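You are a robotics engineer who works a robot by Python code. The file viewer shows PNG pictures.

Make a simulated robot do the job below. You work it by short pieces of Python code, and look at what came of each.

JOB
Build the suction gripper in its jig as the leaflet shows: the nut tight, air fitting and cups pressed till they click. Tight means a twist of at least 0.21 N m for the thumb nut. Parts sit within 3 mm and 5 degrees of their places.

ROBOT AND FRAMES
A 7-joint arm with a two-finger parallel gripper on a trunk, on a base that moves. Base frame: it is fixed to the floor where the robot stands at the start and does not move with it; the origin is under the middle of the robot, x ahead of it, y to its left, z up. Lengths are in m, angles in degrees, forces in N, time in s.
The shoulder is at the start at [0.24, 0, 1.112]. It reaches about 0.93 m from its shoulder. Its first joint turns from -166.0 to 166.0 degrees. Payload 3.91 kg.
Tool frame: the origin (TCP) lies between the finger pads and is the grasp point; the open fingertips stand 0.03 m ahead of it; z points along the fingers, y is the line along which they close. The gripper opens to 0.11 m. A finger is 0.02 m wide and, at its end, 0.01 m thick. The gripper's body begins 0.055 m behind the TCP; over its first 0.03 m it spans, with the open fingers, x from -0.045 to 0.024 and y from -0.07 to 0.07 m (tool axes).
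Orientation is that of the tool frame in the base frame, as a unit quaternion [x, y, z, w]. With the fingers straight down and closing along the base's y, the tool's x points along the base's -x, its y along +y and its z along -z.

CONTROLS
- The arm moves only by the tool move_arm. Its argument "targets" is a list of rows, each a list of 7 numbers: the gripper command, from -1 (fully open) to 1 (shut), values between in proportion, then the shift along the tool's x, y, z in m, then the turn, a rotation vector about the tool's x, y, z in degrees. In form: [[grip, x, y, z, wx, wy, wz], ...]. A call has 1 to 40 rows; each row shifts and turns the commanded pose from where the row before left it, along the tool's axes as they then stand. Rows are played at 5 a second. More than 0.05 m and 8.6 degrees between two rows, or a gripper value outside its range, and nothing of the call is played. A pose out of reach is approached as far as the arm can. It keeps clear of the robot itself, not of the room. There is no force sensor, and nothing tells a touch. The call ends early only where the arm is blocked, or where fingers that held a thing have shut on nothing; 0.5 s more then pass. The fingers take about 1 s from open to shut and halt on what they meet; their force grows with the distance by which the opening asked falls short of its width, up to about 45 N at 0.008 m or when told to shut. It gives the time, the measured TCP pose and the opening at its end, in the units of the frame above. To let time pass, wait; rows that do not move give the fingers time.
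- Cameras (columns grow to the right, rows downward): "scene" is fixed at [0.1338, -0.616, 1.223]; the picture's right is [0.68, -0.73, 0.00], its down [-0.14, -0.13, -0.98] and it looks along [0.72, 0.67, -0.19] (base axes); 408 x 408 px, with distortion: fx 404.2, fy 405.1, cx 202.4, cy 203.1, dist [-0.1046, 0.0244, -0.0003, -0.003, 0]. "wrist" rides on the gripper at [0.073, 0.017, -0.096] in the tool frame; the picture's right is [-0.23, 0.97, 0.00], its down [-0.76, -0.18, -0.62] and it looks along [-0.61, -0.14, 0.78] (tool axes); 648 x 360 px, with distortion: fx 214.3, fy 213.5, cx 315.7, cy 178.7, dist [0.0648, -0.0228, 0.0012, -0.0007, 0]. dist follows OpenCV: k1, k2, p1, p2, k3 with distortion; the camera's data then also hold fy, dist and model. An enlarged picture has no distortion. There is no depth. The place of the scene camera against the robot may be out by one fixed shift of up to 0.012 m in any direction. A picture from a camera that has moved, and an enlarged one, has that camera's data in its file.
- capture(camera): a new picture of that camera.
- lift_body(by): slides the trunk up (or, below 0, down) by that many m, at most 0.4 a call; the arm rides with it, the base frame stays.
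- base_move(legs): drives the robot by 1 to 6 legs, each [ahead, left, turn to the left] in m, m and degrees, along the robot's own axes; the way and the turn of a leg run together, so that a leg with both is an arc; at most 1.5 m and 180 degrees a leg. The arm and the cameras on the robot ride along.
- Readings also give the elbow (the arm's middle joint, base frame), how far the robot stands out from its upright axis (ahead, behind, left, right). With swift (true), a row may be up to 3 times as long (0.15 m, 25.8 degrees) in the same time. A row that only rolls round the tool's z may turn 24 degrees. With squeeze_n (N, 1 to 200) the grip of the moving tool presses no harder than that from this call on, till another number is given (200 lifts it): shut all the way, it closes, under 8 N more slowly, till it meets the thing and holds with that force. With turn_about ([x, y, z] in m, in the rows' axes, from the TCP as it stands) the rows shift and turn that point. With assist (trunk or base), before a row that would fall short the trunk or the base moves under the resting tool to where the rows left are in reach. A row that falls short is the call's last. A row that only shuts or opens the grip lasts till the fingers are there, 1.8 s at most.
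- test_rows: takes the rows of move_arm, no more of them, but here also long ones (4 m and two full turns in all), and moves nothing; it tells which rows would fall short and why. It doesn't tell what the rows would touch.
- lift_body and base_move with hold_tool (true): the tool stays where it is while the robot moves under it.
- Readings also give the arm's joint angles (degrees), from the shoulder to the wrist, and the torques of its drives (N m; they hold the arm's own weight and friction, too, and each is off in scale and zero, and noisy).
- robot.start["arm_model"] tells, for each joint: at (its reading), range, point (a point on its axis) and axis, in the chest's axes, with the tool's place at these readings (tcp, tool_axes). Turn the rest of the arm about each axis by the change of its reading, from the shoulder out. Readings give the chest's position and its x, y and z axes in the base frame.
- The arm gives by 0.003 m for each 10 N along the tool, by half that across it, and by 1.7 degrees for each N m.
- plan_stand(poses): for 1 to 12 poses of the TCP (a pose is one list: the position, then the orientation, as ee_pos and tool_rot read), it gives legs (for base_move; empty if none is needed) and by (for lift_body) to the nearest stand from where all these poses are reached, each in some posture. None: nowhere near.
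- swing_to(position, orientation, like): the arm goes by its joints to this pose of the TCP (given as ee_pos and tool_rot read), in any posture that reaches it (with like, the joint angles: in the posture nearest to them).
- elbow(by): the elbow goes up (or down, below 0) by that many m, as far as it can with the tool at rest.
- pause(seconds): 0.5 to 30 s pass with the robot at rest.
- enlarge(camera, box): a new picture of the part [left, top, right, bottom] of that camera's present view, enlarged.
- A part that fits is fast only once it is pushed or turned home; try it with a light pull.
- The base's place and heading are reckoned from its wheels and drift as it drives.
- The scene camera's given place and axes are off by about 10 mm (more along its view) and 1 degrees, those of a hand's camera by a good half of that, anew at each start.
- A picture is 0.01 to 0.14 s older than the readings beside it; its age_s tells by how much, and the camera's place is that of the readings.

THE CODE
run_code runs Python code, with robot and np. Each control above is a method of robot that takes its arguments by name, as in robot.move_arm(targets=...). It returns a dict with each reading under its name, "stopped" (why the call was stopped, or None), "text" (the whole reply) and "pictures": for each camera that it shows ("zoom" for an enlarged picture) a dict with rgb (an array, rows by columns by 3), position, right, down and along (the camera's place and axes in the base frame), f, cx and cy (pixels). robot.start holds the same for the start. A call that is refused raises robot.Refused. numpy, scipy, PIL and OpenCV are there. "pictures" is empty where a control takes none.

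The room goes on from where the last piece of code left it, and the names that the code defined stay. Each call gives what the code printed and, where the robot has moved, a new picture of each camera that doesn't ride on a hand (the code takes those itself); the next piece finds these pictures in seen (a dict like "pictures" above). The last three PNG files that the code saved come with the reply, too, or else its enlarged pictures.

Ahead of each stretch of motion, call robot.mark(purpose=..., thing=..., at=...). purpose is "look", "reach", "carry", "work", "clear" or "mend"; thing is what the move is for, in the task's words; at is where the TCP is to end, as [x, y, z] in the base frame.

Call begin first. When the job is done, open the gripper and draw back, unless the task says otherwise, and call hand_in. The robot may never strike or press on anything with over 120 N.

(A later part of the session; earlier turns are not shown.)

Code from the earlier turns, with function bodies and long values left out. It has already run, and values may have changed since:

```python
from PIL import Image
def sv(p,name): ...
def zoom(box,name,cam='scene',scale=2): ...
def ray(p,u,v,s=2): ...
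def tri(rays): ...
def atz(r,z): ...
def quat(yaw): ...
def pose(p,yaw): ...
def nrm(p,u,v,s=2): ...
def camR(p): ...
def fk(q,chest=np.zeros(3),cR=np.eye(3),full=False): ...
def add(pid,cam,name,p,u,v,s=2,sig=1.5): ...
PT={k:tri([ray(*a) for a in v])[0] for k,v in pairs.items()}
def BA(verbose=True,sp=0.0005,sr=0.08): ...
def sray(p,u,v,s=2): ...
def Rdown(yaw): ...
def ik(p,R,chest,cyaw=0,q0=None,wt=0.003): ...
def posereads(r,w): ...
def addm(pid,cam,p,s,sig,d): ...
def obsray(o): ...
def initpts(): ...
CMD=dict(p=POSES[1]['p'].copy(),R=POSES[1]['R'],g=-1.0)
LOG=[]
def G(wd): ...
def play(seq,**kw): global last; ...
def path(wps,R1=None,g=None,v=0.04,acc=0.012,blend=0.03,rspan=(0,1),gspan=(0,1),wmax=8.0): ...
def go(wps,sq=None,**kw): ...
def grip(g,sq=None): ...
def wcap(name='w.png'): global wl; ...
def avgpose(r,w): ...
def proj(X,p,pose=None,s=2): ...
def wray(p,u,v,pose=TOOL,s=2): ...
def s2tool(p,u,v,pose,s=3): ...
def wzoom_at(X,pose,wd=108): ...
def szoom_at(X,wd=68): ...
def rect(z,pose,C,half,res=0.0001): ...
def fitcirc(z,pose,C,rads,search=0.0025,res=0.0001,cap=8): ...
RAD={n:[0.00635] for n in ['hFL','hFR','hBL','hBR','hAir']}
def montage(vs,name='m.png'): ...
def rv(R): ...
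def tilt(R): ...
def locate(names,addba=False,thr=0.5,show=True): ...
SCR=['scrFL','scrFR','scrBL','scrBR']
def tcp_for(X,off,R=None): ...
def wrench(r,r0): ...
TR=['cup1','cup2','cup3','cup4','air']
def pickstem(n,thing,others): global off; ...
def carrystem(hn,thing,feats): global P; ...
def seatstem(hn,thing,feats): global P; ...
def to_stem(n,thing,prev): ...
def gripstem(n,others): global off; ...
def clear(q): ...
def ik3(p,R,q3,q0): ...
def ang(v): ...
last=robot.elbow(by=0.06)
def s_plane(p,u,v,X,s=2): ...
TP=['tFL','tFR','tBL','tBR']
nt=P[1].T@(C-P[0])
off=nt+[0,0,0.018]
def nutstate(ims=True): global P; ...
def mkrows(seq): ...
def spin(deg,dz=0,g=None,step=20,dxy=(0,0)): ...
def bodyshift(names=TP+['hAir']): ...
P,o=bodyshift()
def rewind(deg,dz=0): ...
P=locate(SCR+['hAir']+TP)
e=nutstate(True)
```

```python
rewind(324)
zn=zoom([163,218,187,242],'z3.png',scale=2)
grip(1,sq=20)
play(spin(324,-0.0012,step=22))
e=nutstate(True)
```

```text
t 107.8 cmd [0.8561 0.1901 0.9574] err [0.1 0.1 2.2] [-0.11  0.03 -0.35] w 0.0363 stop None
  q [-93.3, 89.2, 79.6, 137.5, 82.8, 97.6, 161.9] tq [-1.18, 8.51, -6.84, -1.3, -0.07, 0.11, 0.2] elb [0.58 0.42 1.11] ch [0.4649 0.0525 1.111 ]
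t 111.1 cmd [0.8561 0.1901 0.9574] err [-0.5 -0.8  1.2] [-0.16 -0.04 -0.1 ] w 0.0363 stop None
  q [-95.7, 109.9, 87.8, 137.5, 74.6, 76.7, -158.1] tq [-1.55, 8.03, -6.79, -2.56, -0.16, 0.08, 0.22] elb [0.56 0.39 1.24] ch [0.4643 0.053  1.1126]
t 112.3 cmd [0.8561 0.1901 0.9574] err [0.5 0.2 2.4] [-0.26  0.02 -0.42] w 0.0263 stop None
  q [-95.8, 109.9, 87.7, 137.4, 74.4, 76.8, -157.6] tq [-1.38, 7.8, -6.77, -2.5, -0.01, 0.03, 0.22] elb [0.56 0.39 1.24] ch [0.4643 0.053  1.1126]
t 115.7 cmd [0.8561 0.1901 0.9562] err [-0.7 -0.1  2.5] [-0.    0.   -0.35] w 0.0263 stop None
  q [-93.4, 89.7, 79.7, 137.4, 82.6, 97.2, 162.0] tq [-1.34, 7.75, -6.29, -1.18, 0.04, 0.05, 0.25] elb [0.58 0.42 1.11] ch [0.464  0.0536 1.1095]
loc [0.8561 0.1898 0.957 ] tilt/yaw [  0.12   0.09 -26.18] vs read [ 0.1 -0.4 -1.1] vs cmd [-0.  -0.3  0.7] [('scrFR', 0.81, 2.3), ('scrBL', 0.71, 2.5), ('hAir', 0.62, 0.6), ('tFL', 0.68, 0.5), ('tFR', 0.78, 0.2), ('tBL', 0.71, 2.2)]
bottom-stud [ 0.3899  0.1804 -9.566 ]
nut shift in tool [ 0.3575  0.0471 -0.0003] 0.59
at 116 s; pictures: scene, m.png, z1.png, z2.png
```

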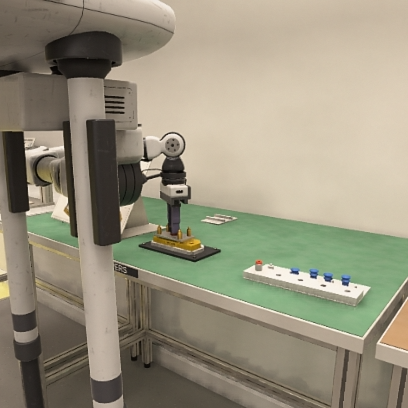

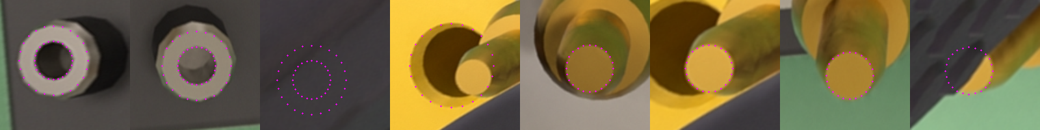

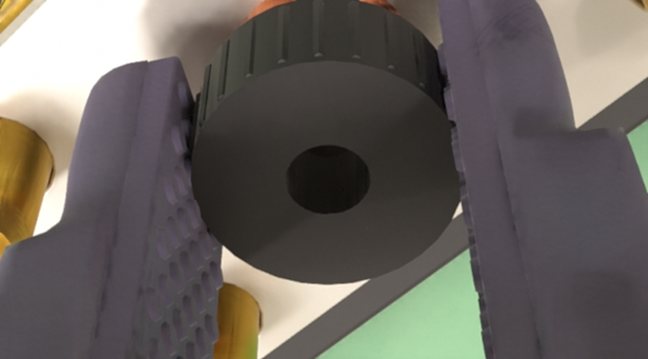

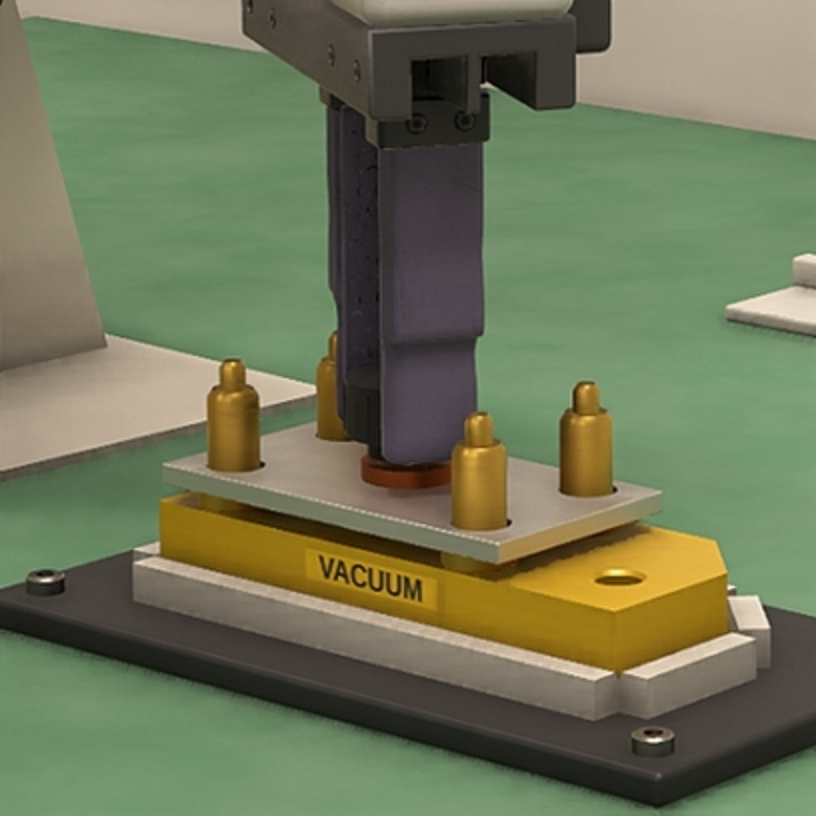

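View /workdir/runs/start0/z3.png

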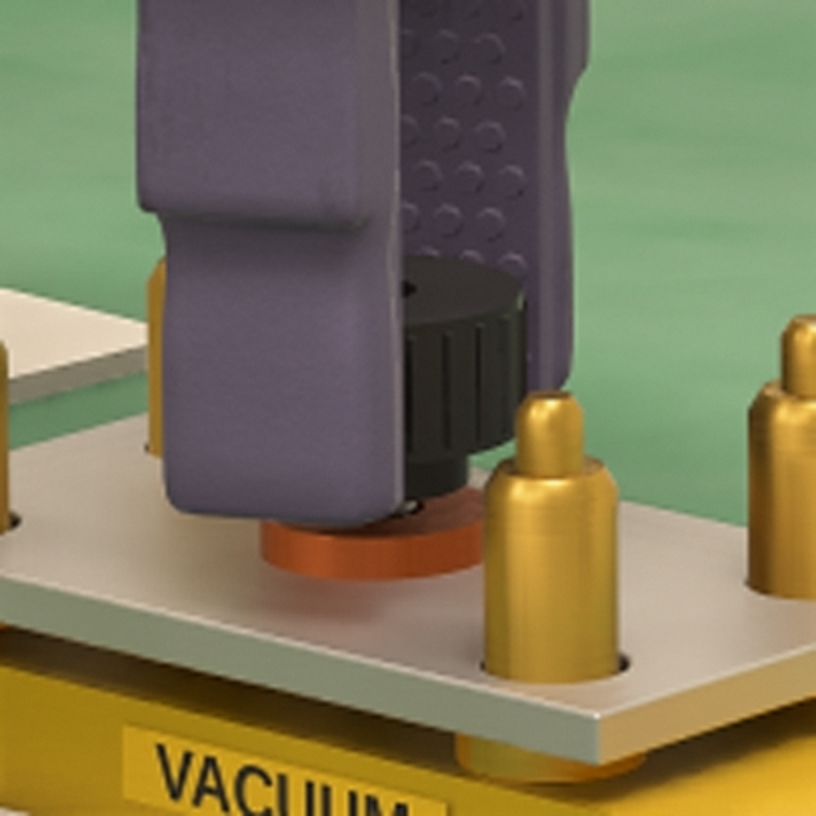

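```python
T0=np.mean([l[1]['joint torques'][6] for l in LOG[:30]]);print('zero',T0)
rewind(324)
zn=zoom([163,218,187,242],'z3.png',scale=2)
grip(1,sq=20)
def ribs():
    z=robot.enlarge(camera='wrist',box=[264,125,372,185])['pictures']['zoom'];return np.clip(z['rgb'][60:230,180:470].astype(float)*2,0,255).astype(np.uint8)
RB=[ribs()];done=0
for d in [190,37,37,30,30]:
    play(spin(d,-0.00125*d/360,step=20 if d>100 else 13));done+=d;RB.append(ribs())
    tq=last['joint torques'][6]-T0;print(done,'twist',round(tq,2))
    if tq>0.12: break
Image.fromarray(np.vstack(RB)).save('z1.png')
```

```text
zero 0.20666666666666667
t 116.5 cmd [0.8561 0.1901 0.9562] err [0.4 0.2 0.5] [-0.    0.   -0.49] w 0.0368 stop None
  q [-93.4, 89.6, 79.9, 137.5, 82.8, 97.1, 162.1] tq [-1.49, 8.75, -6.97, -1.38, -0.05, 0.06, 0.17] elb [0.58 0.41 1.11] ch [0.4641 0.0536 1.1094]
t 119.8 cmd [0.8561 0.1901 0.9562] err [-0.1 -0.6 -0. ] [-0.16 -0.04 -0.26] w 0.0368 stop None
  q [-95.6, 109.1, 87.7, 137.5, 75.2, 77.2, -158.3] tq [-1.27, 7.48, -6.94, -2.46, -0.05, -0.02, 0.24] elb [0.56 0.39 1.23] ch [0.4637 0.052  1.1121]
t 120.9 cmd [0.8561 0.1901 0.9562] err [1.5 1.2 0.5] [-0.31 -0.08 -0.42] w 0.0271 stop None
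  q [-95.7, 109.1, 87.7, 137.6, 75.2, 77.3, -157.9] tq [-1.72, 7.24, -6.93, -2.57, 0.04, 0.05, 0.26] elb [0.56 0.39 1.23] ch [0.4636 0.0522 1.1121]
t 123.2 cmd [0.8561 0.1901 0.9556] err [ 0.1 -0.1  0.4] [-0.03  0.16 -0.27] w 0.0271 stop None
  q [-93.9, 93.5, 81.9, 137.5, 81.6, 93.0, 28.4] tq [-1.01, 8.03, -6.06, -1.82, 0.02, 0.1, 0.22] elb [0.57 0.41 1.14] ch [0.4635 0.0529 1.1109]
190 twist 0.01
t 124.4 cmd [0.8561 0.1901 0.9554] err [ 0.1 -0.1  0.5] [ 0.09  0.07 -0.54] w 0.0271 stop None
  q [-93.6, 91.0, 80.9, 137.5, 82.6, 95.5, 65.4] tq [-0.97, 8.83, -7.13, -1.21, -0.06, 0.16, 0.18] elb [0.57 0.41 1.12] ch [0.4636 0.0529 1.1108]
227 twist -0.03
t 125.3 cmd [0.8561 0.1901 0.9553] err [0.2 0.1 0.5] [ 0.22  0.07 -0.28] w 0.0271 stop None
  q [-93.3, 89.3, 80.3, 137.5, 83.3, 97.1, 102.1] tq [-1.38, 8.17, -7.22, -1.66, 0.15, 0.12, 0.28] elb [0.58 0.42 1.11] ch [0.4637 0.053  1.1108]
264 twist 0.07
t 126.4 cmd [0.8561 0.1901 0.9552] err [0.2 0.1 0.5] [-0.    0.11 -0.56] w 0.0271 stop None
  q [-93.6, 90.9, 80.8, 137.5, 82.6, 95.6, 132.4] tq [-1.41, 8.03, -7.14, -1.38, -0.09, 0.13, 0.3] elb [0.58 0.41 1.12] ch [0.4656 0.0531 1.1112]
294 twist 0.09
t 127.3 cmd [0.8561 0.1901 0.9551] err [0.4 0.1 0.5] [-0.    0.   -0.35] w 0.0271 stop None
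  q [-93.3, 89.4, 80.2, 137.5, 83.2, 97.0, 161.9] tq [-1.05, 8.17, -7.05, -1.85, -0.07, 0.06, 0.3] elb [0.58 0.42 1.11] ch [0.4656 0.0531 1.1112]
324 twist 0.09
at 127 s; pictures: scene, z3.png, z1.png
```

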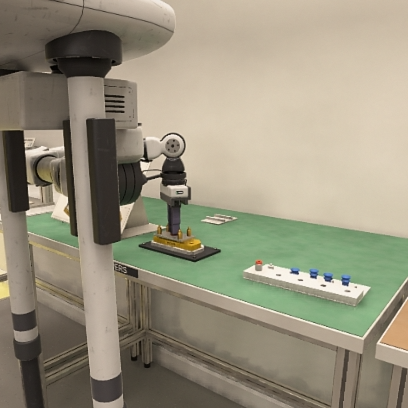

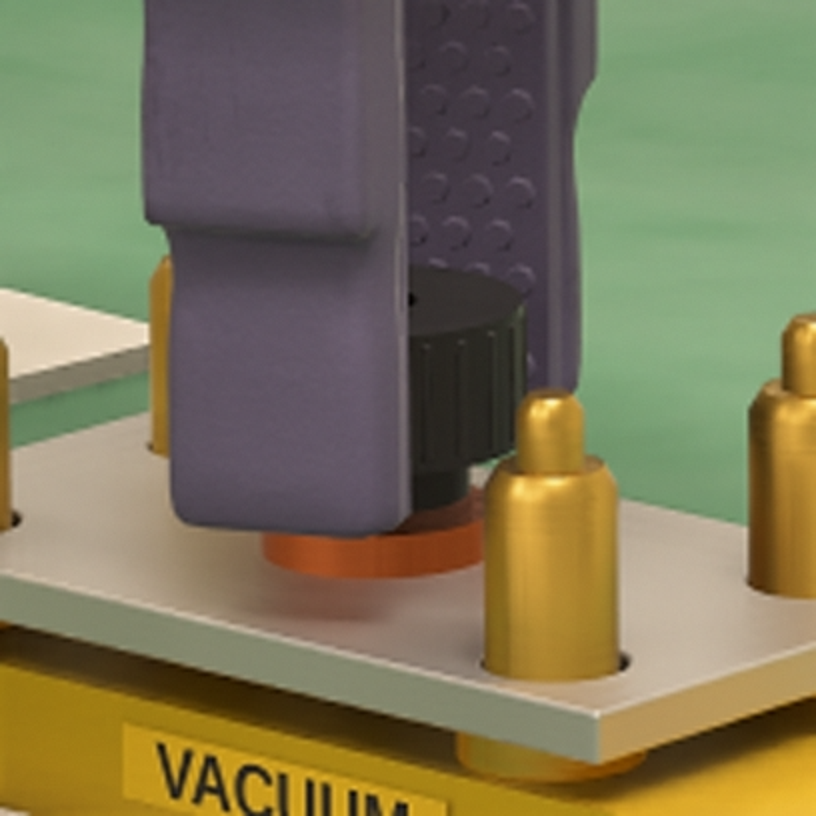

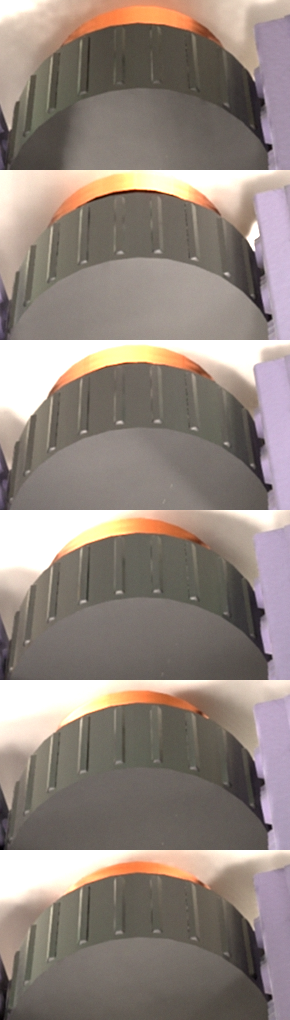

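```python
rewind(180)
grip(1,sq=20)
RB=[ribs()];done=0
for d in [22]*8:
    play(spin(d,-0.00125*d/360,step=11));done+=d;RB.append(ribs())
    tq=last['joint torques'][6]-T0;print(done,'twist',round(tq,2))
    if tq>0.2: break
Image.fromarray(np.vstack(RB)).save('z1.png')
```

```text
t 128.1 cmd [0.8561 0.1901 0.9551] err [ 0.4 -0.   0.5] [-0.    0.   -0.35] w 0.0371 stop None
  q [-93.3, 89.4, 80.2, 137.5, 83.2, 97.0, 162.0] tq [-1.41, 8.59, -7.06, -1.28, -0.07, 0.12, 0.17] elb [0.58 0.42 1.11] ch [0.4656 0.0531 1.1112]
t 130.2 cmd [0.8561 0.1901 0.9551] err [0.1 0.3 1.6] [ 0.16  0.2  -0.24] w 0.0371 stop None
  q [-94.7, 101.6, 85.0, 137.4, 78.4, 85.0, -16.2] tq [-1.87, 7.63, -6.86, -2.16, -0.01, -0.02, 0.25] elb [0.57 0.41 1.19] ch [0.4649 0.0531 1.1123]
t 131.4 cmd [0.8561 0.1901 0.9551] err [0.1 0.2 1.5] [ 0.16  0.2  -0.24] w 0.027 stop None
  q [-94.7, 101.5, 85.0, 137.4, 78.4, 85.0, -16.2] tq [-1.36, 7.91, -6.97, -2.19, -0.03, 0.06, 0.24] elb [0.57 0.41 1.19] ch [0.4649 0.053  1.1123]
t 132.2 cmd [0.8561 0.1901 0.955 ] err [-0.   0.1  1.5] [ 0.15  0.06 -0.26] w 0.027 stop None
  q [-94.6, 99.8, 84.4, 137.4, 79.2, 86.7, 5.5] tq [-1.13, 7.84, -7.17, -2.03, -0.04, 0.18, 0.22] elb [0.57 0.41 1.18] ch [0.465  0.053  1.1124]
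22 twist 0.01
t 132.9 cmd [0.8561 0.1901 0.9549] err [-0.1  0.1  1.5] [ 0.25 -0.04 -0.05] w 0.027 stop None
  q [-94.4, 98.3, 83.8, 137.5, 79.9, 88.2, 27.0] tq [-0.99, 7.59, -6.43, -2.0, 0.09, 0.1, 0.24] elb [0.57 0.41 1.17] ch [0.4648 0.053  1.1124]
44 twist 0.03
t 133.6 cmd [0.8561 0.1901 0.9549] err [-0.2 -0.   1.5] [ 0.16 -0.   -0.43] w 0.027 stop None
  q [-94.3, 96.8, 83.2, 137.5, 80.6, 89.7, 49.0] tq [-1.25, 7.86, -6.58, -1.58, 0.03, 0.05, 0.2] elb [0.57 0.41 1.16] ch [0.4648 0.053  1.1124]
66 twist -0.01
t 134.3 cmd [0.8561 0.1901 0.9548] err [-0.3  0.1  1.5] [-0.   -0.   -0.34] w 0.027 stop None
  q [-94.2, 95.4, 82.7, 137.6, 81.1, 91.0, 70.7] tq [-0.92, 7.92, -7.15, -1.5, -0.1, 0.17, 0.22] elb [0.57 0.42 1.15] ch [0.4649 0.053  1.1123]
88 twist 0.01
t 135.0 cmd [0.8561 0.1901 0.9547] err [-0.4  0.1  1.5] [ 0.15 -0.06 -0.31] w 0.027 stop None
  q [-94.1, 94.0, 82.2, 137.6, 81.7, 92.3, 92.6] tq [-0.79, 8.26, -7.17, -1.85, 0.0, 0.15, 0.25] elb [0.57 0.41 1.14] ch [0.4649 0.053  1.1123]
110 twist 0.04
t 135.7 cmd [0.8561 0.1901 0.9546] err [-1.   0.3  1.7] [ 0.04 -0.22 -0.1 ] w 0.027 stop None
  q [-93.8, 92.0, 81.5, 137.7, 82.5, 94.2, 114.1] tq [-1.23, 8.03, -7.12, -1.8, -0.07, 0.08, 0.26] elb [0.57 0.41 1.13] ch [0.4649 0.053  1.1127]
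132 twist 0.05
t 136.4 cmd [0.8561 0.1901 0.9546] err [-1.   0.4  1.7] [ 0.   -0.11 -0.23] w 0.027 stop None
  q [-93.7, 90.9, 81.1, 137.6, 82.9, 95.3, 136.1] tq [-0.88, 7.97, -7.07, -1.32, -0.05, 0.06, 0.4] elb [0.58 0.41 1.12] ch [0.4649 0.053  1.1126]
154 twist 0.19
t 137.1 cmd [0.8561 0.1901 0.9545] err [-0.7  0.3  1.8] [-0.02 -0.11 -0.37] w 0.0268 stop None
  q [-93.5, 89.8, 80.7, 137.6, 83.3, 96.3, 158.1] tq [-1.06, 8.12, -7.36, -1.63, -0.07, 0.19, 0.26] elb [0.58 0.42 1.11] ch [0.4649 0.053  1.1126]
176 twist 0.05
at 137 s; pictures: scene, z1.png
```

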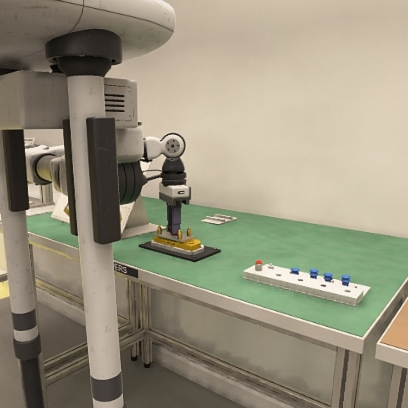

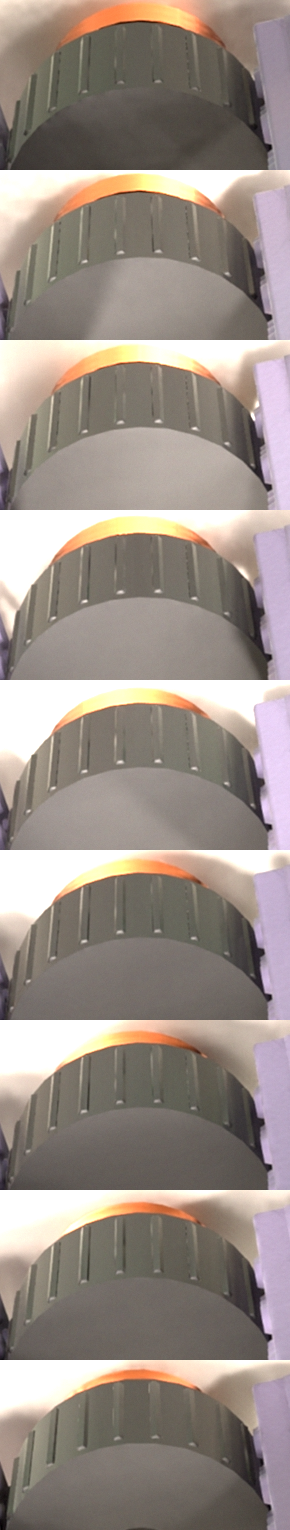

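```python
RB=[ribs()]
play(spin(6,0,step=2),squeeze_n=30);RB.append(ribs())
print('twist',last['joint torques'][6]-T0)
Image.fromarray(np.hstack(RB)).resize((1160,340)).save('z1.png');zoom([140,195,208,263],'z2.png',scale=2);
```

```text
t 137.9 cmd [0.8561 0.1901 0.9545] err [-0.7  0.2  1.9] [-0.11  0.03  0.23] w 0.0263 stop None
  q [-93.4, 89.6, 80.5, 137.6, 83.3, 96.6, 163.4] tq [-0.9, 8.27, -7.23, -1.44, -0.07, 0.24, 0.43] elb [0.57 0.42 1.11] ch [0.4649 0.053  1.1127]
twist 0.22333333333333333
at 138 s; pictures: scene, z1.png, z2.png
```

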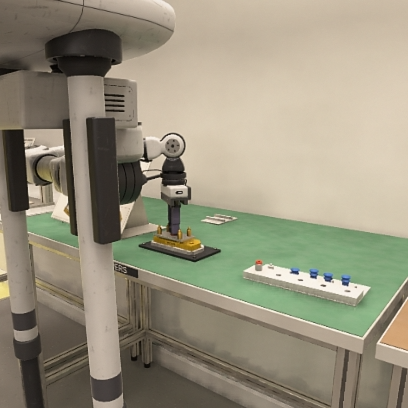

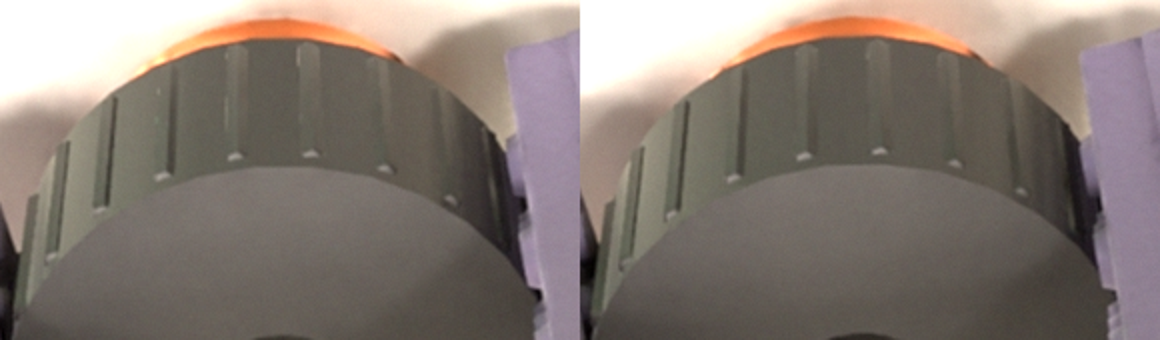

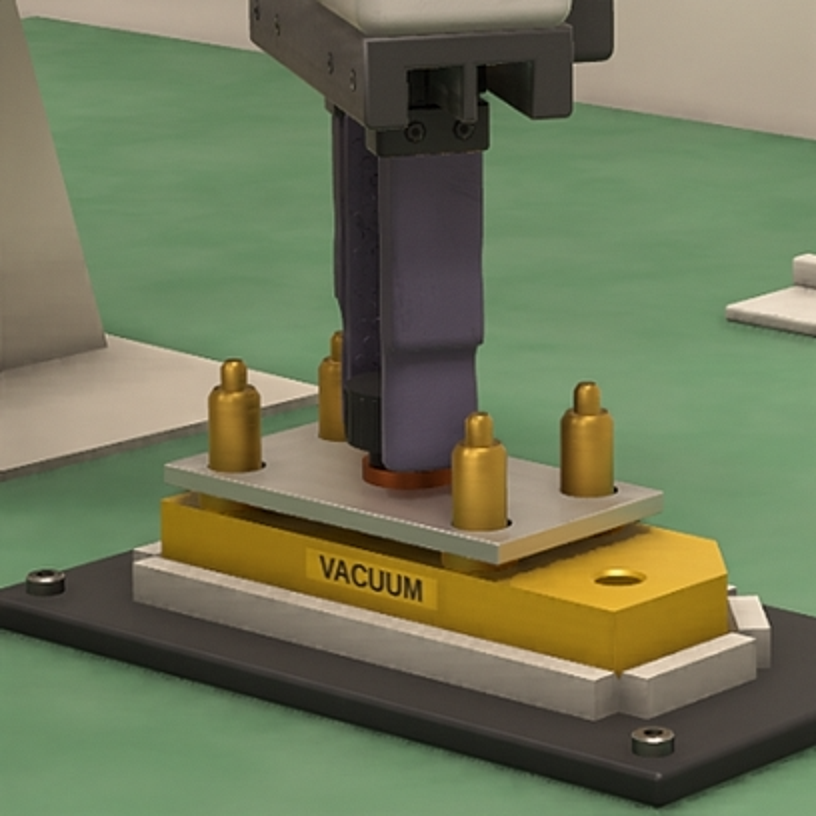

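```python
seq=spin(6,0,step=2);print(robot.test_rows(targets=mkrows(seq))['text'])
play(seq,squeeze_n=38);RB.append(ribs())
print('twist',last['joint torques'][6]-T0)
Image.fromarray(np.hstack(RB[-2:])).resize((1160,340)).save('z1.png')
```

```text
every row is in reach
t 138.7 cmd [0.8561 0.1901 0.9545] err [-0.7  0.3  1.9] [-0.07 -0.22 -0.08] w 0.0263 stop None
  q [-93.5, 89.2, 80.4, 137.6, 83.4, 96.8, 169.7] tq [-1.37, 8.85, -7.0, -0.97, 0.06, 0.18, 0.41] elb [0.58 0.41 1.11] ch [0.4649 0.053  1.1126]
twist 0.2033333333333333
at 139 s; pictures: scene, z1.png
```

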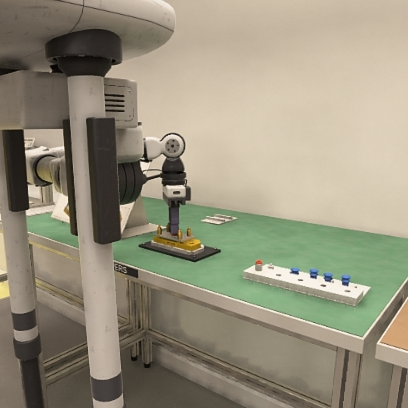

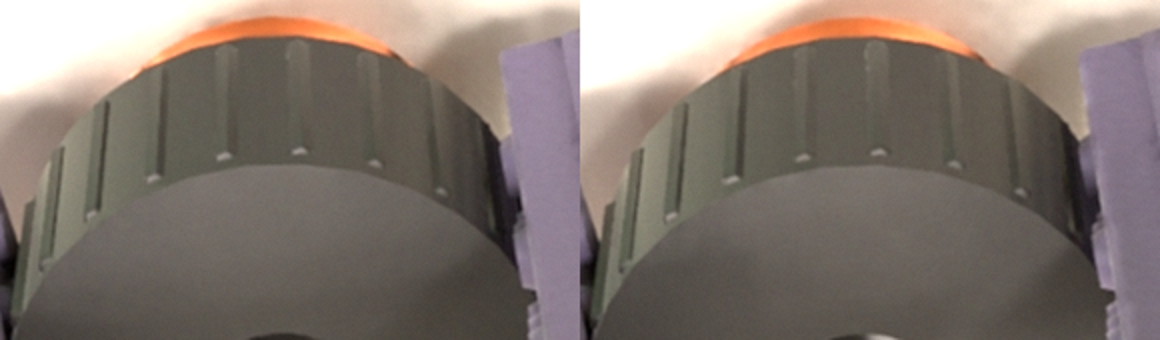

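```python
rewind(90)
grip(1,sq=35)
RB=[ribs()];done=0
for d in [11]*7:
    play(spin(d,-0.00125*d/360,step=4));done+=d;RB.append(ribs())
    tq=last['joint torques'][6]-T0;print(done,'twist',round(tq,2))
    if tq>0.33: break
Image.fromarray(np.vstack(RB)).save('z1.png')
```

```text
t 139.4 cmd [0.8561 0.1901 0.9545] err [-0.7  0.3  1.9] [-0.14 -0.08 -0.44] w 0.0369 stop None
  q [-93.5, 89.2, 80.4, 137.6, 83.5, 96.8, 170.2] tq [-1.11, 8.07, -7.0, -1.45, -0.13, 0.07, 0.24] elb [0.58 0.41 1.11] ch [0.4649 0.053  1.1126]
t 140.7 cmd [0.8561 0.1901 0.9545] err [-0.8 -0.   1.7] [-0.05 -0.16 -0.05] w 0.0369 stop None
  q [-94.0, 94.0, 82.3, 137.5, 81.6, 92.2, 80.3] tq [-1.07, 8.62, -6.81, -1.98, -0.11, 0.15, 0.29] elb [0.57 0.41 1.14] ch [0.4649 0.053  1.1127]
t 141.9 cmd [0.8561 0.1901 0.9545] err [ 0.4 -0.   2.3] [-0.    0.   -0.46] w 0.0262 stop None
  q [-94.1, 94.1, 82.2, 137.5, 81.5, 92.3, 80.7] tq [-0.84, 8.83, -6.62, -1.72, -0.1, 0.19, 0.17] elb [0.57 0.41 1.14] ch [0.4649 0.053  1.1127]
t 142.9 cmd [0.8561 0.1901 0.9544] err [0.4 0.3 2.3] [-0.    0.    0.18] w 0.0262 stop None
  q [-94.0, 93.4, 82.0, 137.5, 81.7, 92.8, 91.0] tq [-0.72, 8.2, -7.12, -1.44, -0.04, 0.17, 0.6] elb [0.57 0.41 1.13] ch [0.4649 0.053  1.1127]
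11 twist 0.39
at 143 s; pictures: scene, z1.png
```

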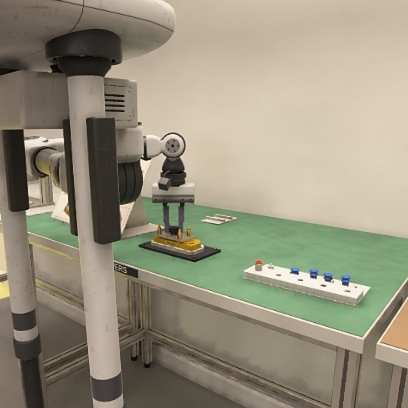

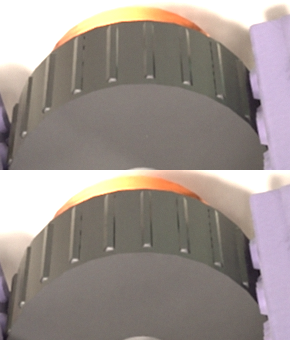

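```python
c=CMD['p'];s=PT['air']
robot.mark(purpose='clear',thing='thumb nut',at=[float(c[0]),float(c[1]),1.0])
grip(G(0.036))
robot.mark(purpose='reach',thing='air fitting',at=[float(s[0]),float(s[1]),0.93])
seq=path([[c[0],c[1],1.002],[0.87,0.03,0.998],[s[0],s[1],0.99],[s[0],s[1],0.952]],R1=Rdown(95.3),rspan=(0.12,0.9),blend=0.022,acc=0.01,v=0.045)
print(len(seq),robot.test_rows(targets=mkrows(seq))['text']);play(seq)
P=locate(TR)
z=wzoom_at(s,P);sv(z,'z1.png');C,sc,_=fitcirc(z,P,s,RAD['air']);print((C-s)*1000,sc,(P[0]-C)*1000)
sj3=zoom([143,208,211,276],'z2.png',scale=3);
```

```text
t 143.6 cmd [0.8561 0.1901 0.9544] err [0.4 0.3 2.3] [ 0.04 -0.11 -0.23] w 0.036 stop None
  q [-94.0, 93.4, 82.0, 137.5, 81.7, 92.9, 91.5] tq [-1.11, 7.77, -7.14, -1.7, -0.09, 0.11, 0.24] elb [0.57 0.41 1.13] ch [0.4649 0.053  1.1127]
13 every row is in reach
t 146.8 cmd [ 0.8383 -0.1083  0.952 ] err [-0.2  1.5  1.2] [-0.25  0.23 -0.03] w 0.036 stop None
  q [-40.3, 106.1, 87.1, 138.5, 76.8, 79.7, -12.4] tq [-1.75, 8.5, -7.04, -2.12, -0.13, 0.07, 0.28] elb [0.85 0.25 1.21] ch [0.4639 0.0521 1.1132]
loc [ 0.838  -0.1072  0.9527] tilt/yaw [-0.28 -0.15 95.17] vs read [-0.   0.2 -0.3] vs cmd [-0.3  1.1  0.7] [('cup1', 0.73, 0.8), ('air', 0.56, 1.0)]
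[-0.2  0.   0. ] 0.573127994237792 [-0.0872  1.123  34.5301]
at 147 s; pictures: scene, m.png, z1.png, z2.png
```

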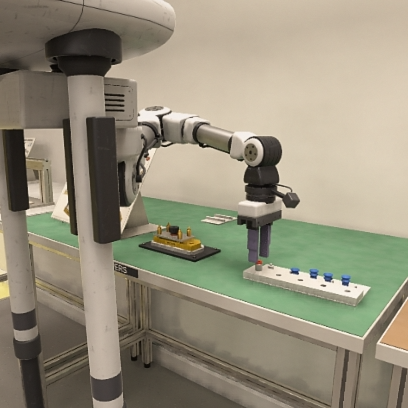

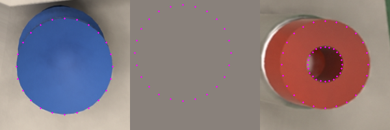

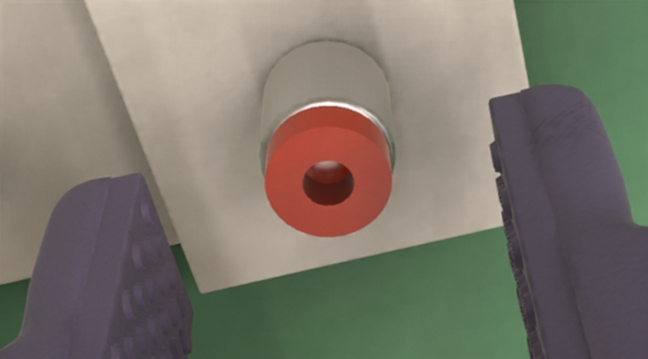

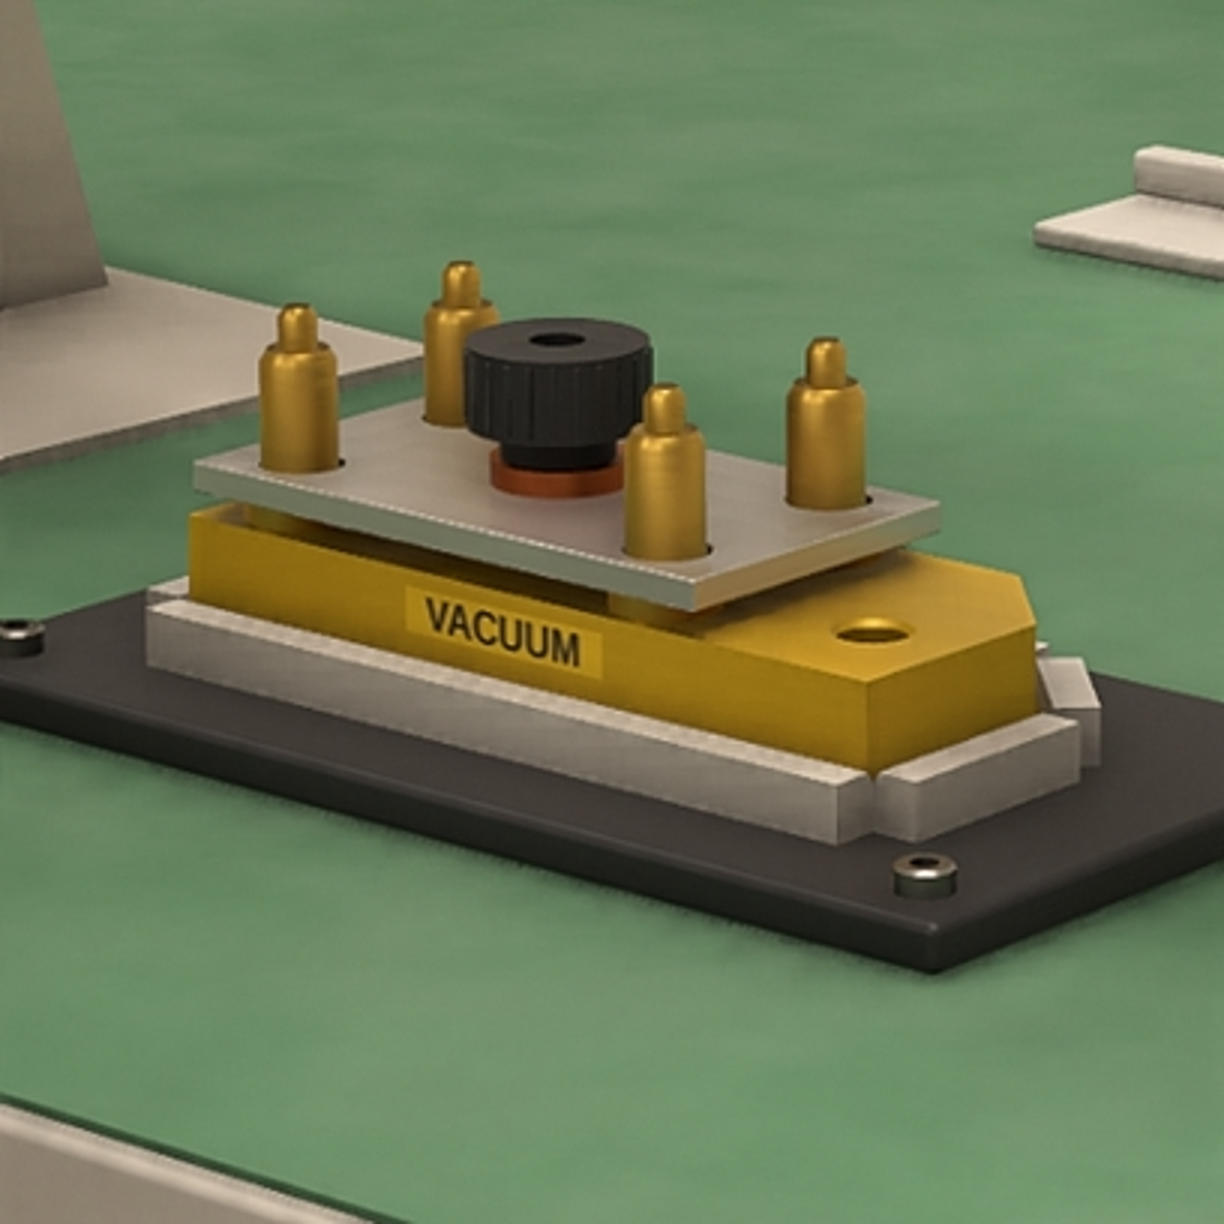

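```python
s=C.copy()
go([CMD['p']+[0.0002,-0.0009,-0.0213]],acc=0.006)
grip(1,sq=45)
P=locate(TR[:2]+['air']);assert 0.012<last['gripper_width']<0.018
z=wzoom_at(s,P);C,sc,vis=fitcirc(z,P,s,RAD['air']);at=P[1].T@(C-P[0]);print('top in tool',at,sc)
off=at+[0,0,0.0212+0.012]
t=tcp_for(PT['hAir']+[0,0,0.007],off,CMD['R']);c=CMD['p']
robot.mark(purpose='carry',thing='air fitting',at=[float(t[0]),float(t[1]),0.9435])
seq=path([[c[0],c[1],0.985],[0.875,0.02,0.992],[t[0],t[1],0.992],t],v=0.045,acc=0.01,blend=0.02)
print(len(seq),robot.test_rows(targets=mkrows(seq))['text']);play(seq)
P,o=bodyshift()
print('bottom-hole',(P[0]+P[1]@off-PT['hAir'])*1000)
H=P[0]+P[1]@at;z=wzoom_at(H,P);print((fitcirc(z,P,H,RAD['air'])[0]-H)*1000)
zoom([250,110,394,190],'z1.png',cam='wrist',scale=1);za=zoom([150,195,218,263],'z2.png',scale=2);
```

```text
t 147.9 cmd [ 0.8385 -0.1092  0.9307] err [-0.3  0.3  1.1] [-0.25  0.23 -0.03] w 0.036 stop None
  q [-39.2, 105.0, 90.7, 138.8, 80.3, 78.2, -13.4] tq [-1.44, 7.81, -6.67, -1.82, -0.05, -0.01, 0.22] elb [0.85 0.25 1.2 ] ch [0.4639 0.0521 1.1132]
t 148.9 cmd [ 0.8385 -0.1092  0.9307] err [-0.3  0.3  1. ] [-0.25  0.23 -0.03] w 0.0142 stop None
  q [-39.2, 105.0, 90.7, 138.8, 80.3, 78.1, -13.4] tq [-1.42, 7.94, -6.76, -1.98, -0.09, 0.02, 0.25] elb [0.85 0.25 1.2 ] ch [0.4639 0.0521 1.1132]
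loc [ 0.8376 -0.1088  0.9319] tilt/yaw [-0.25 -0.16 95.16] vs read [-0.7 -0.1 -0.3] vs cmd [-0.8  0.4  1.2] [('cup1', 0.74, 0.3)]
top in tool [-0.0005  0.      0.0137] 0.5164454408329134
11 every row is in reach
t 151.6 cmd [0.8543 0.1189 0.963 ] err [-1.5 -0.1  0.5] [-0.08  0.08 -0.11] w 0.0142 stop None
  q [-84.6, 97.6, 81.2, 141.8, 78.4, 89.4, 27.3] tq [-1.53, 7.5, -6.59, -1.99, -0.05, -0.01, 0.28] elb [0.63 0.4  1.17] ch [0.4639 0.0521 1.1132]
loc [0.8539 0.1188 0.9632] tilt/yaw [-0.02 -0.07 95.19] vs read [ 0.4  0.1 -0.2] vs cmd [-0.4 -0.1  0.3] [('scrFR', 0.74, 0.4), ('scrBR', 0.67, 0.2)]
   tFL [-0.7 -0.5  0. ] 0.05
   tFR [ 0.3 -0.2  0. ] 0.14
   tBL [1.8 0.5 0. ] 0.06
   tBR [-0.9 -1.7  0. ] 0.14
   hAir [0.1 0.1 0. ] 0.52
bottom-hole [-0.4213 -0.1839  7.2525]
[0. 0. 0.]
at 152 s; pictures: scene, m.png, z1.png, z2.png
```

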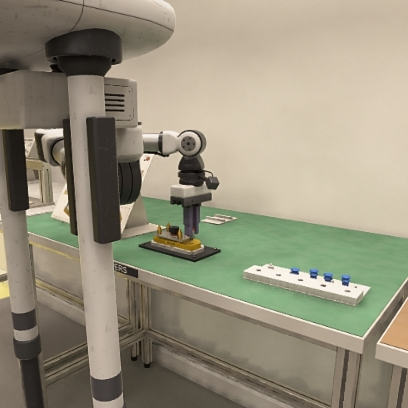

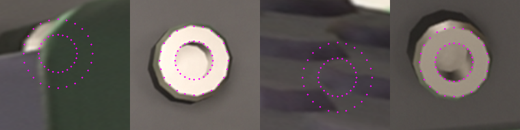

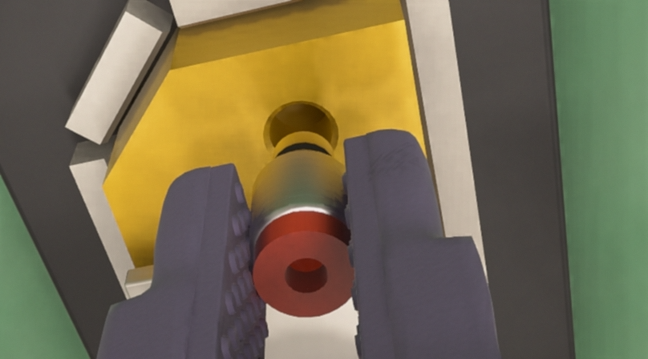

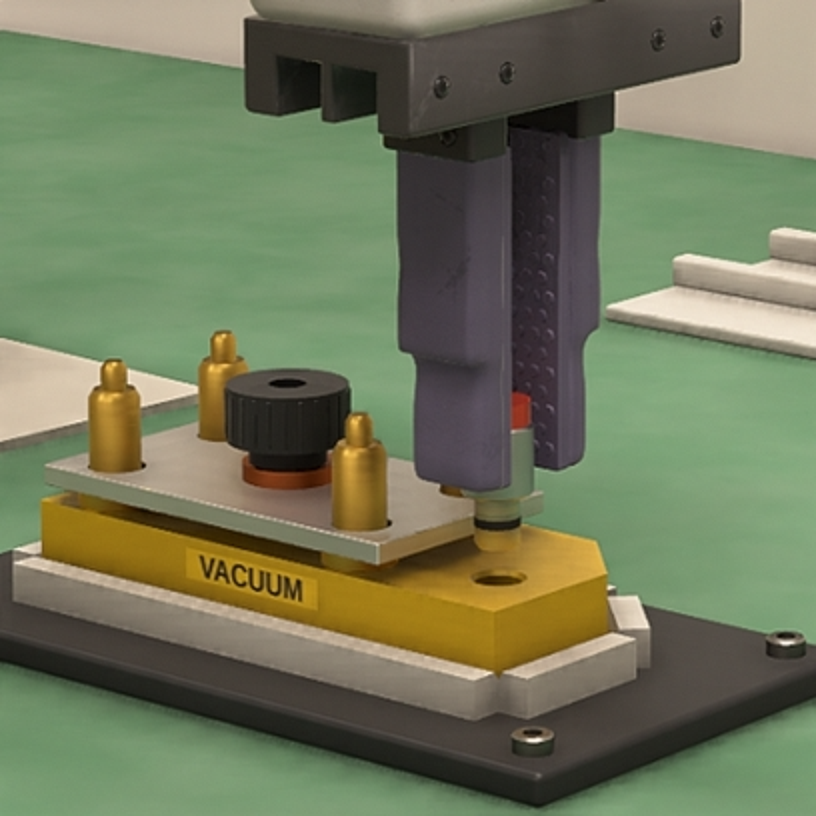

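```python
go([CMD['p']+[0.0001,0.0003,-0.0203]],acc=0.003,v=0.004)
def airstate(ims=True):
    global P
    P=locate(['scrFR','scrBR']);e=P[0]+P[1]@off-PT['hAir']
    H=P[0]+P[1]@at;z=wzoom_at(H,P);C,sc,_=fitcirc(z,P,H,RAD['air'])
    print('bottom-hole',e*1000,'shift in tool',P[1].T@(C-H)*1000,round(sc,2),'Fz',round((last['joint torques'][2]+6.6)/0.29,1))
    if ims: sv(z,'z1.png');zoom([175,217,207,249],'z2.png',scale=2)
airstate()
```

```text
t 153.0 cmd [0.8544 0.1192 0.9427] err [-0.8 -0.5  2.7] [-0.24 -0.09 -0.11] w 0.0142 stop None
  q [-84.4, 96.6, 84.5, 142.2, 81.7, 88.1, 27.1] tq [-0.73, 7.44, -5.99, -1.68, -0.22, 0.24, 0.26] elb [0.63 0.41 1.16] ch [0.4637 0.0521 1.1133]
loc [0.8544 0.1193 0.9448] tilt/yaw [ 0.08 -0.05 95.15] vs read [ 0.8  0.6 -0.2] vs cmd [-0.   0.1  2.1] [('scrFR', 0.74, 0.6), ('scrBR', 0.68, 0.3)]
bottom-hole [  0.1474   0.3913 -11.2427] shift in tool [0.0996 0.009  0.0001] 0.52 Fz 2.1
at 153 s; pictures: scene, m.png, z1.png, z2.png
```

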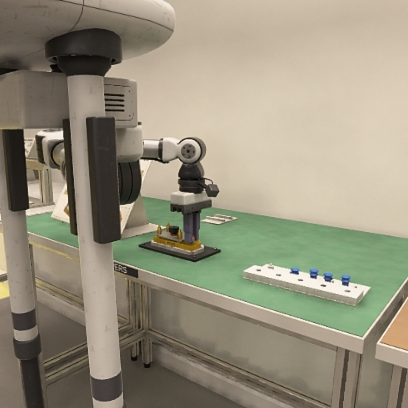

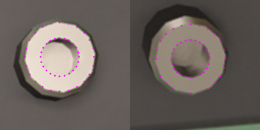

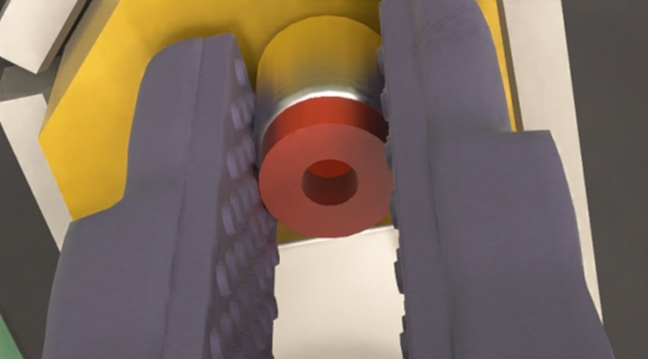

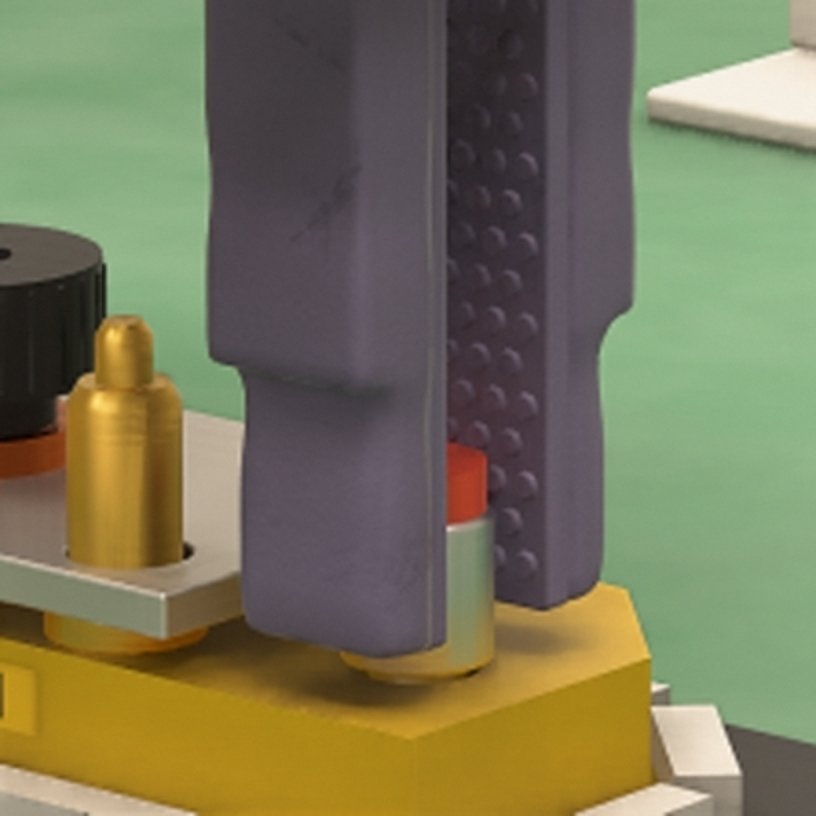

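```python
robot.mark(purpose='work',thing='air fitting',at=[0.8544,0.1192,0.944])
c=CMD['p']
play([(c-[0,0,d],CMD['R'],1) for d in (0.002,0.004,0.006,0.007)])
airstate()
```

```text
t 154.0 cmd [0.8544 0.1192 0.9357] err [0.1 0.6 9.9] [ 0.01 -0.16 -0.19] w 0.0142 stop None
  q [-84.3, 96.5, 84.8, 142.2, 82.0, 87.9, 27.0] tq [-1.23, 6.06, -0.09, -0.63, 0.19, -0.26, 0.12] elb [0.63 0.4  1.16] ch [0.4631 0.0519 1.1134]
loc [0.8543 0.1189 0.9441] tilt/yaw [ 0.18 -0.   95.14] vs read [-0.1 -0.4 -0.8] vs cmd [-0.1 -0.3  8.4] [('scrFR', 0.74, 0.4), ('scrBR', 0.7, 0.6)]
bottom-hole [  0.179   -0.0337 -11.8609] shift in tool [ 0.009  -0.0996  0.0003] 0.49 Fz 22.4
at 154 s; pictures: scene, m.png, z1.png, z2.png
```

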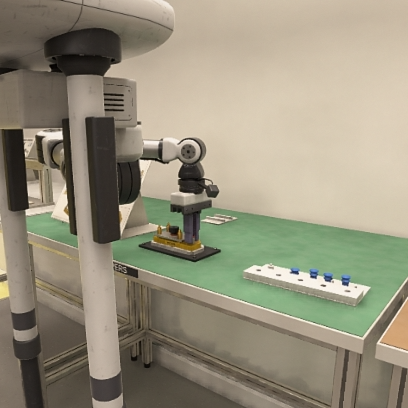

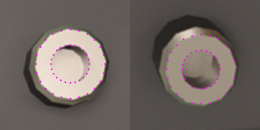

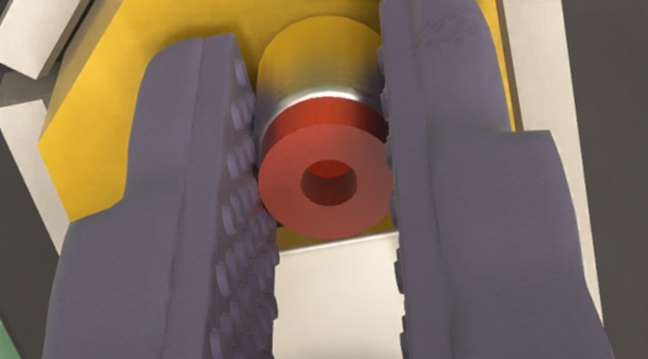

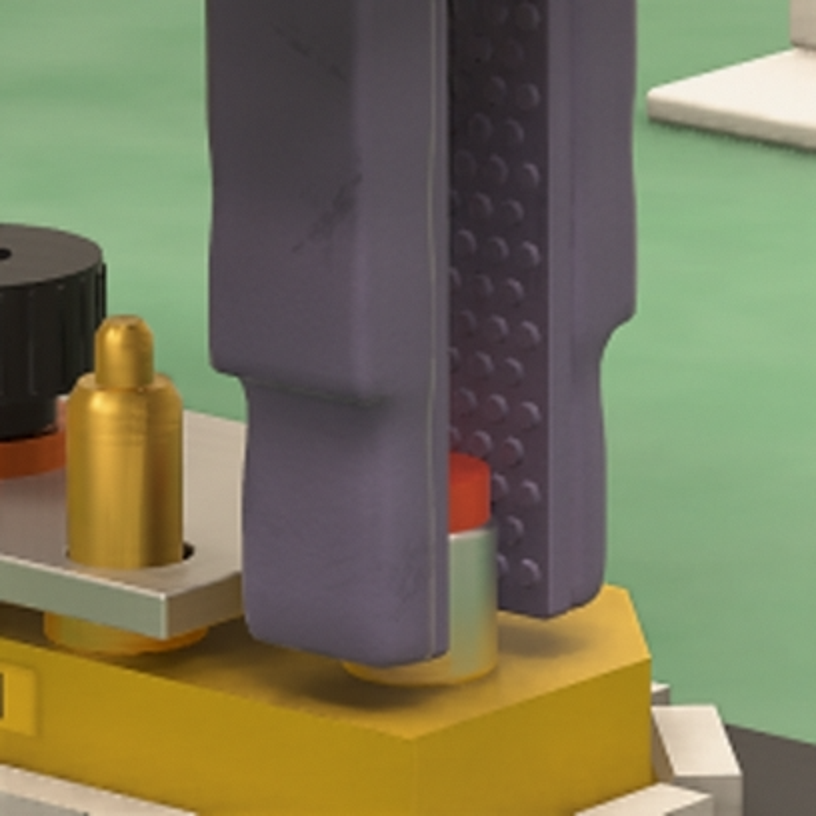

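```python
c=CMD['p']
play([(c+[0,0,0.003],CMD['R'],1)])
assert last['ee_pos'][2]<0.9468
c=CMD['p']
play([(c+[0,0,d],CMD['R'],1) for d in (0.003,0.0055,0.0073)])
airstate()
```

```text
t 154.5 cmd [0.8544 0.1192 0.9387] err [0.2 0.6 6.9] [-0.08 -0.08 -0.19] w 0.0142 stop None
  q [-84.4, 96.6, 84.7, 142.2, 81.9, 88.0, 27.0] tq [-1.34, 7.37, -4.05, -1.0, -0.09, -0.1, 0.26] elb [0.63 0.4  1.16] ch [0.4636 0.052  1.1129]
t 155.4 cmd [0.8544 0.1192 0.946 ] err [0.1 1.3 1.4] [-0.4  -0.1  -0.19] w 0.0142 stop None
  q [-84.7, 95.7, 84.0, 142.2, 81.6, 88.8, 27.4] tq [-1.69, 8.22, -7.39, -2.26, 0.08, 0.78, 0.2] elb [0.63 0.41 1.15] ch [0.4644 0.0525 1.1131]
loc [0.8546 0.1196 0.9459] tilt/yaw [ 0.06 -0.42 95.07] vs read [ 0.1 -0.3 -0.6] vs cmd [ 0.2  0.4 -0.1] [('scrFR', 0.73, 0.5), ('scrBR', 0.68, 0.4)]
bottom-hole [  0.3935   0.3776 -10.1036] shift in tool [0. 0. 0.] 0.53 Fz -2.7
at 155 s; pictures: scene, m.png, z1.png, z2.png
```

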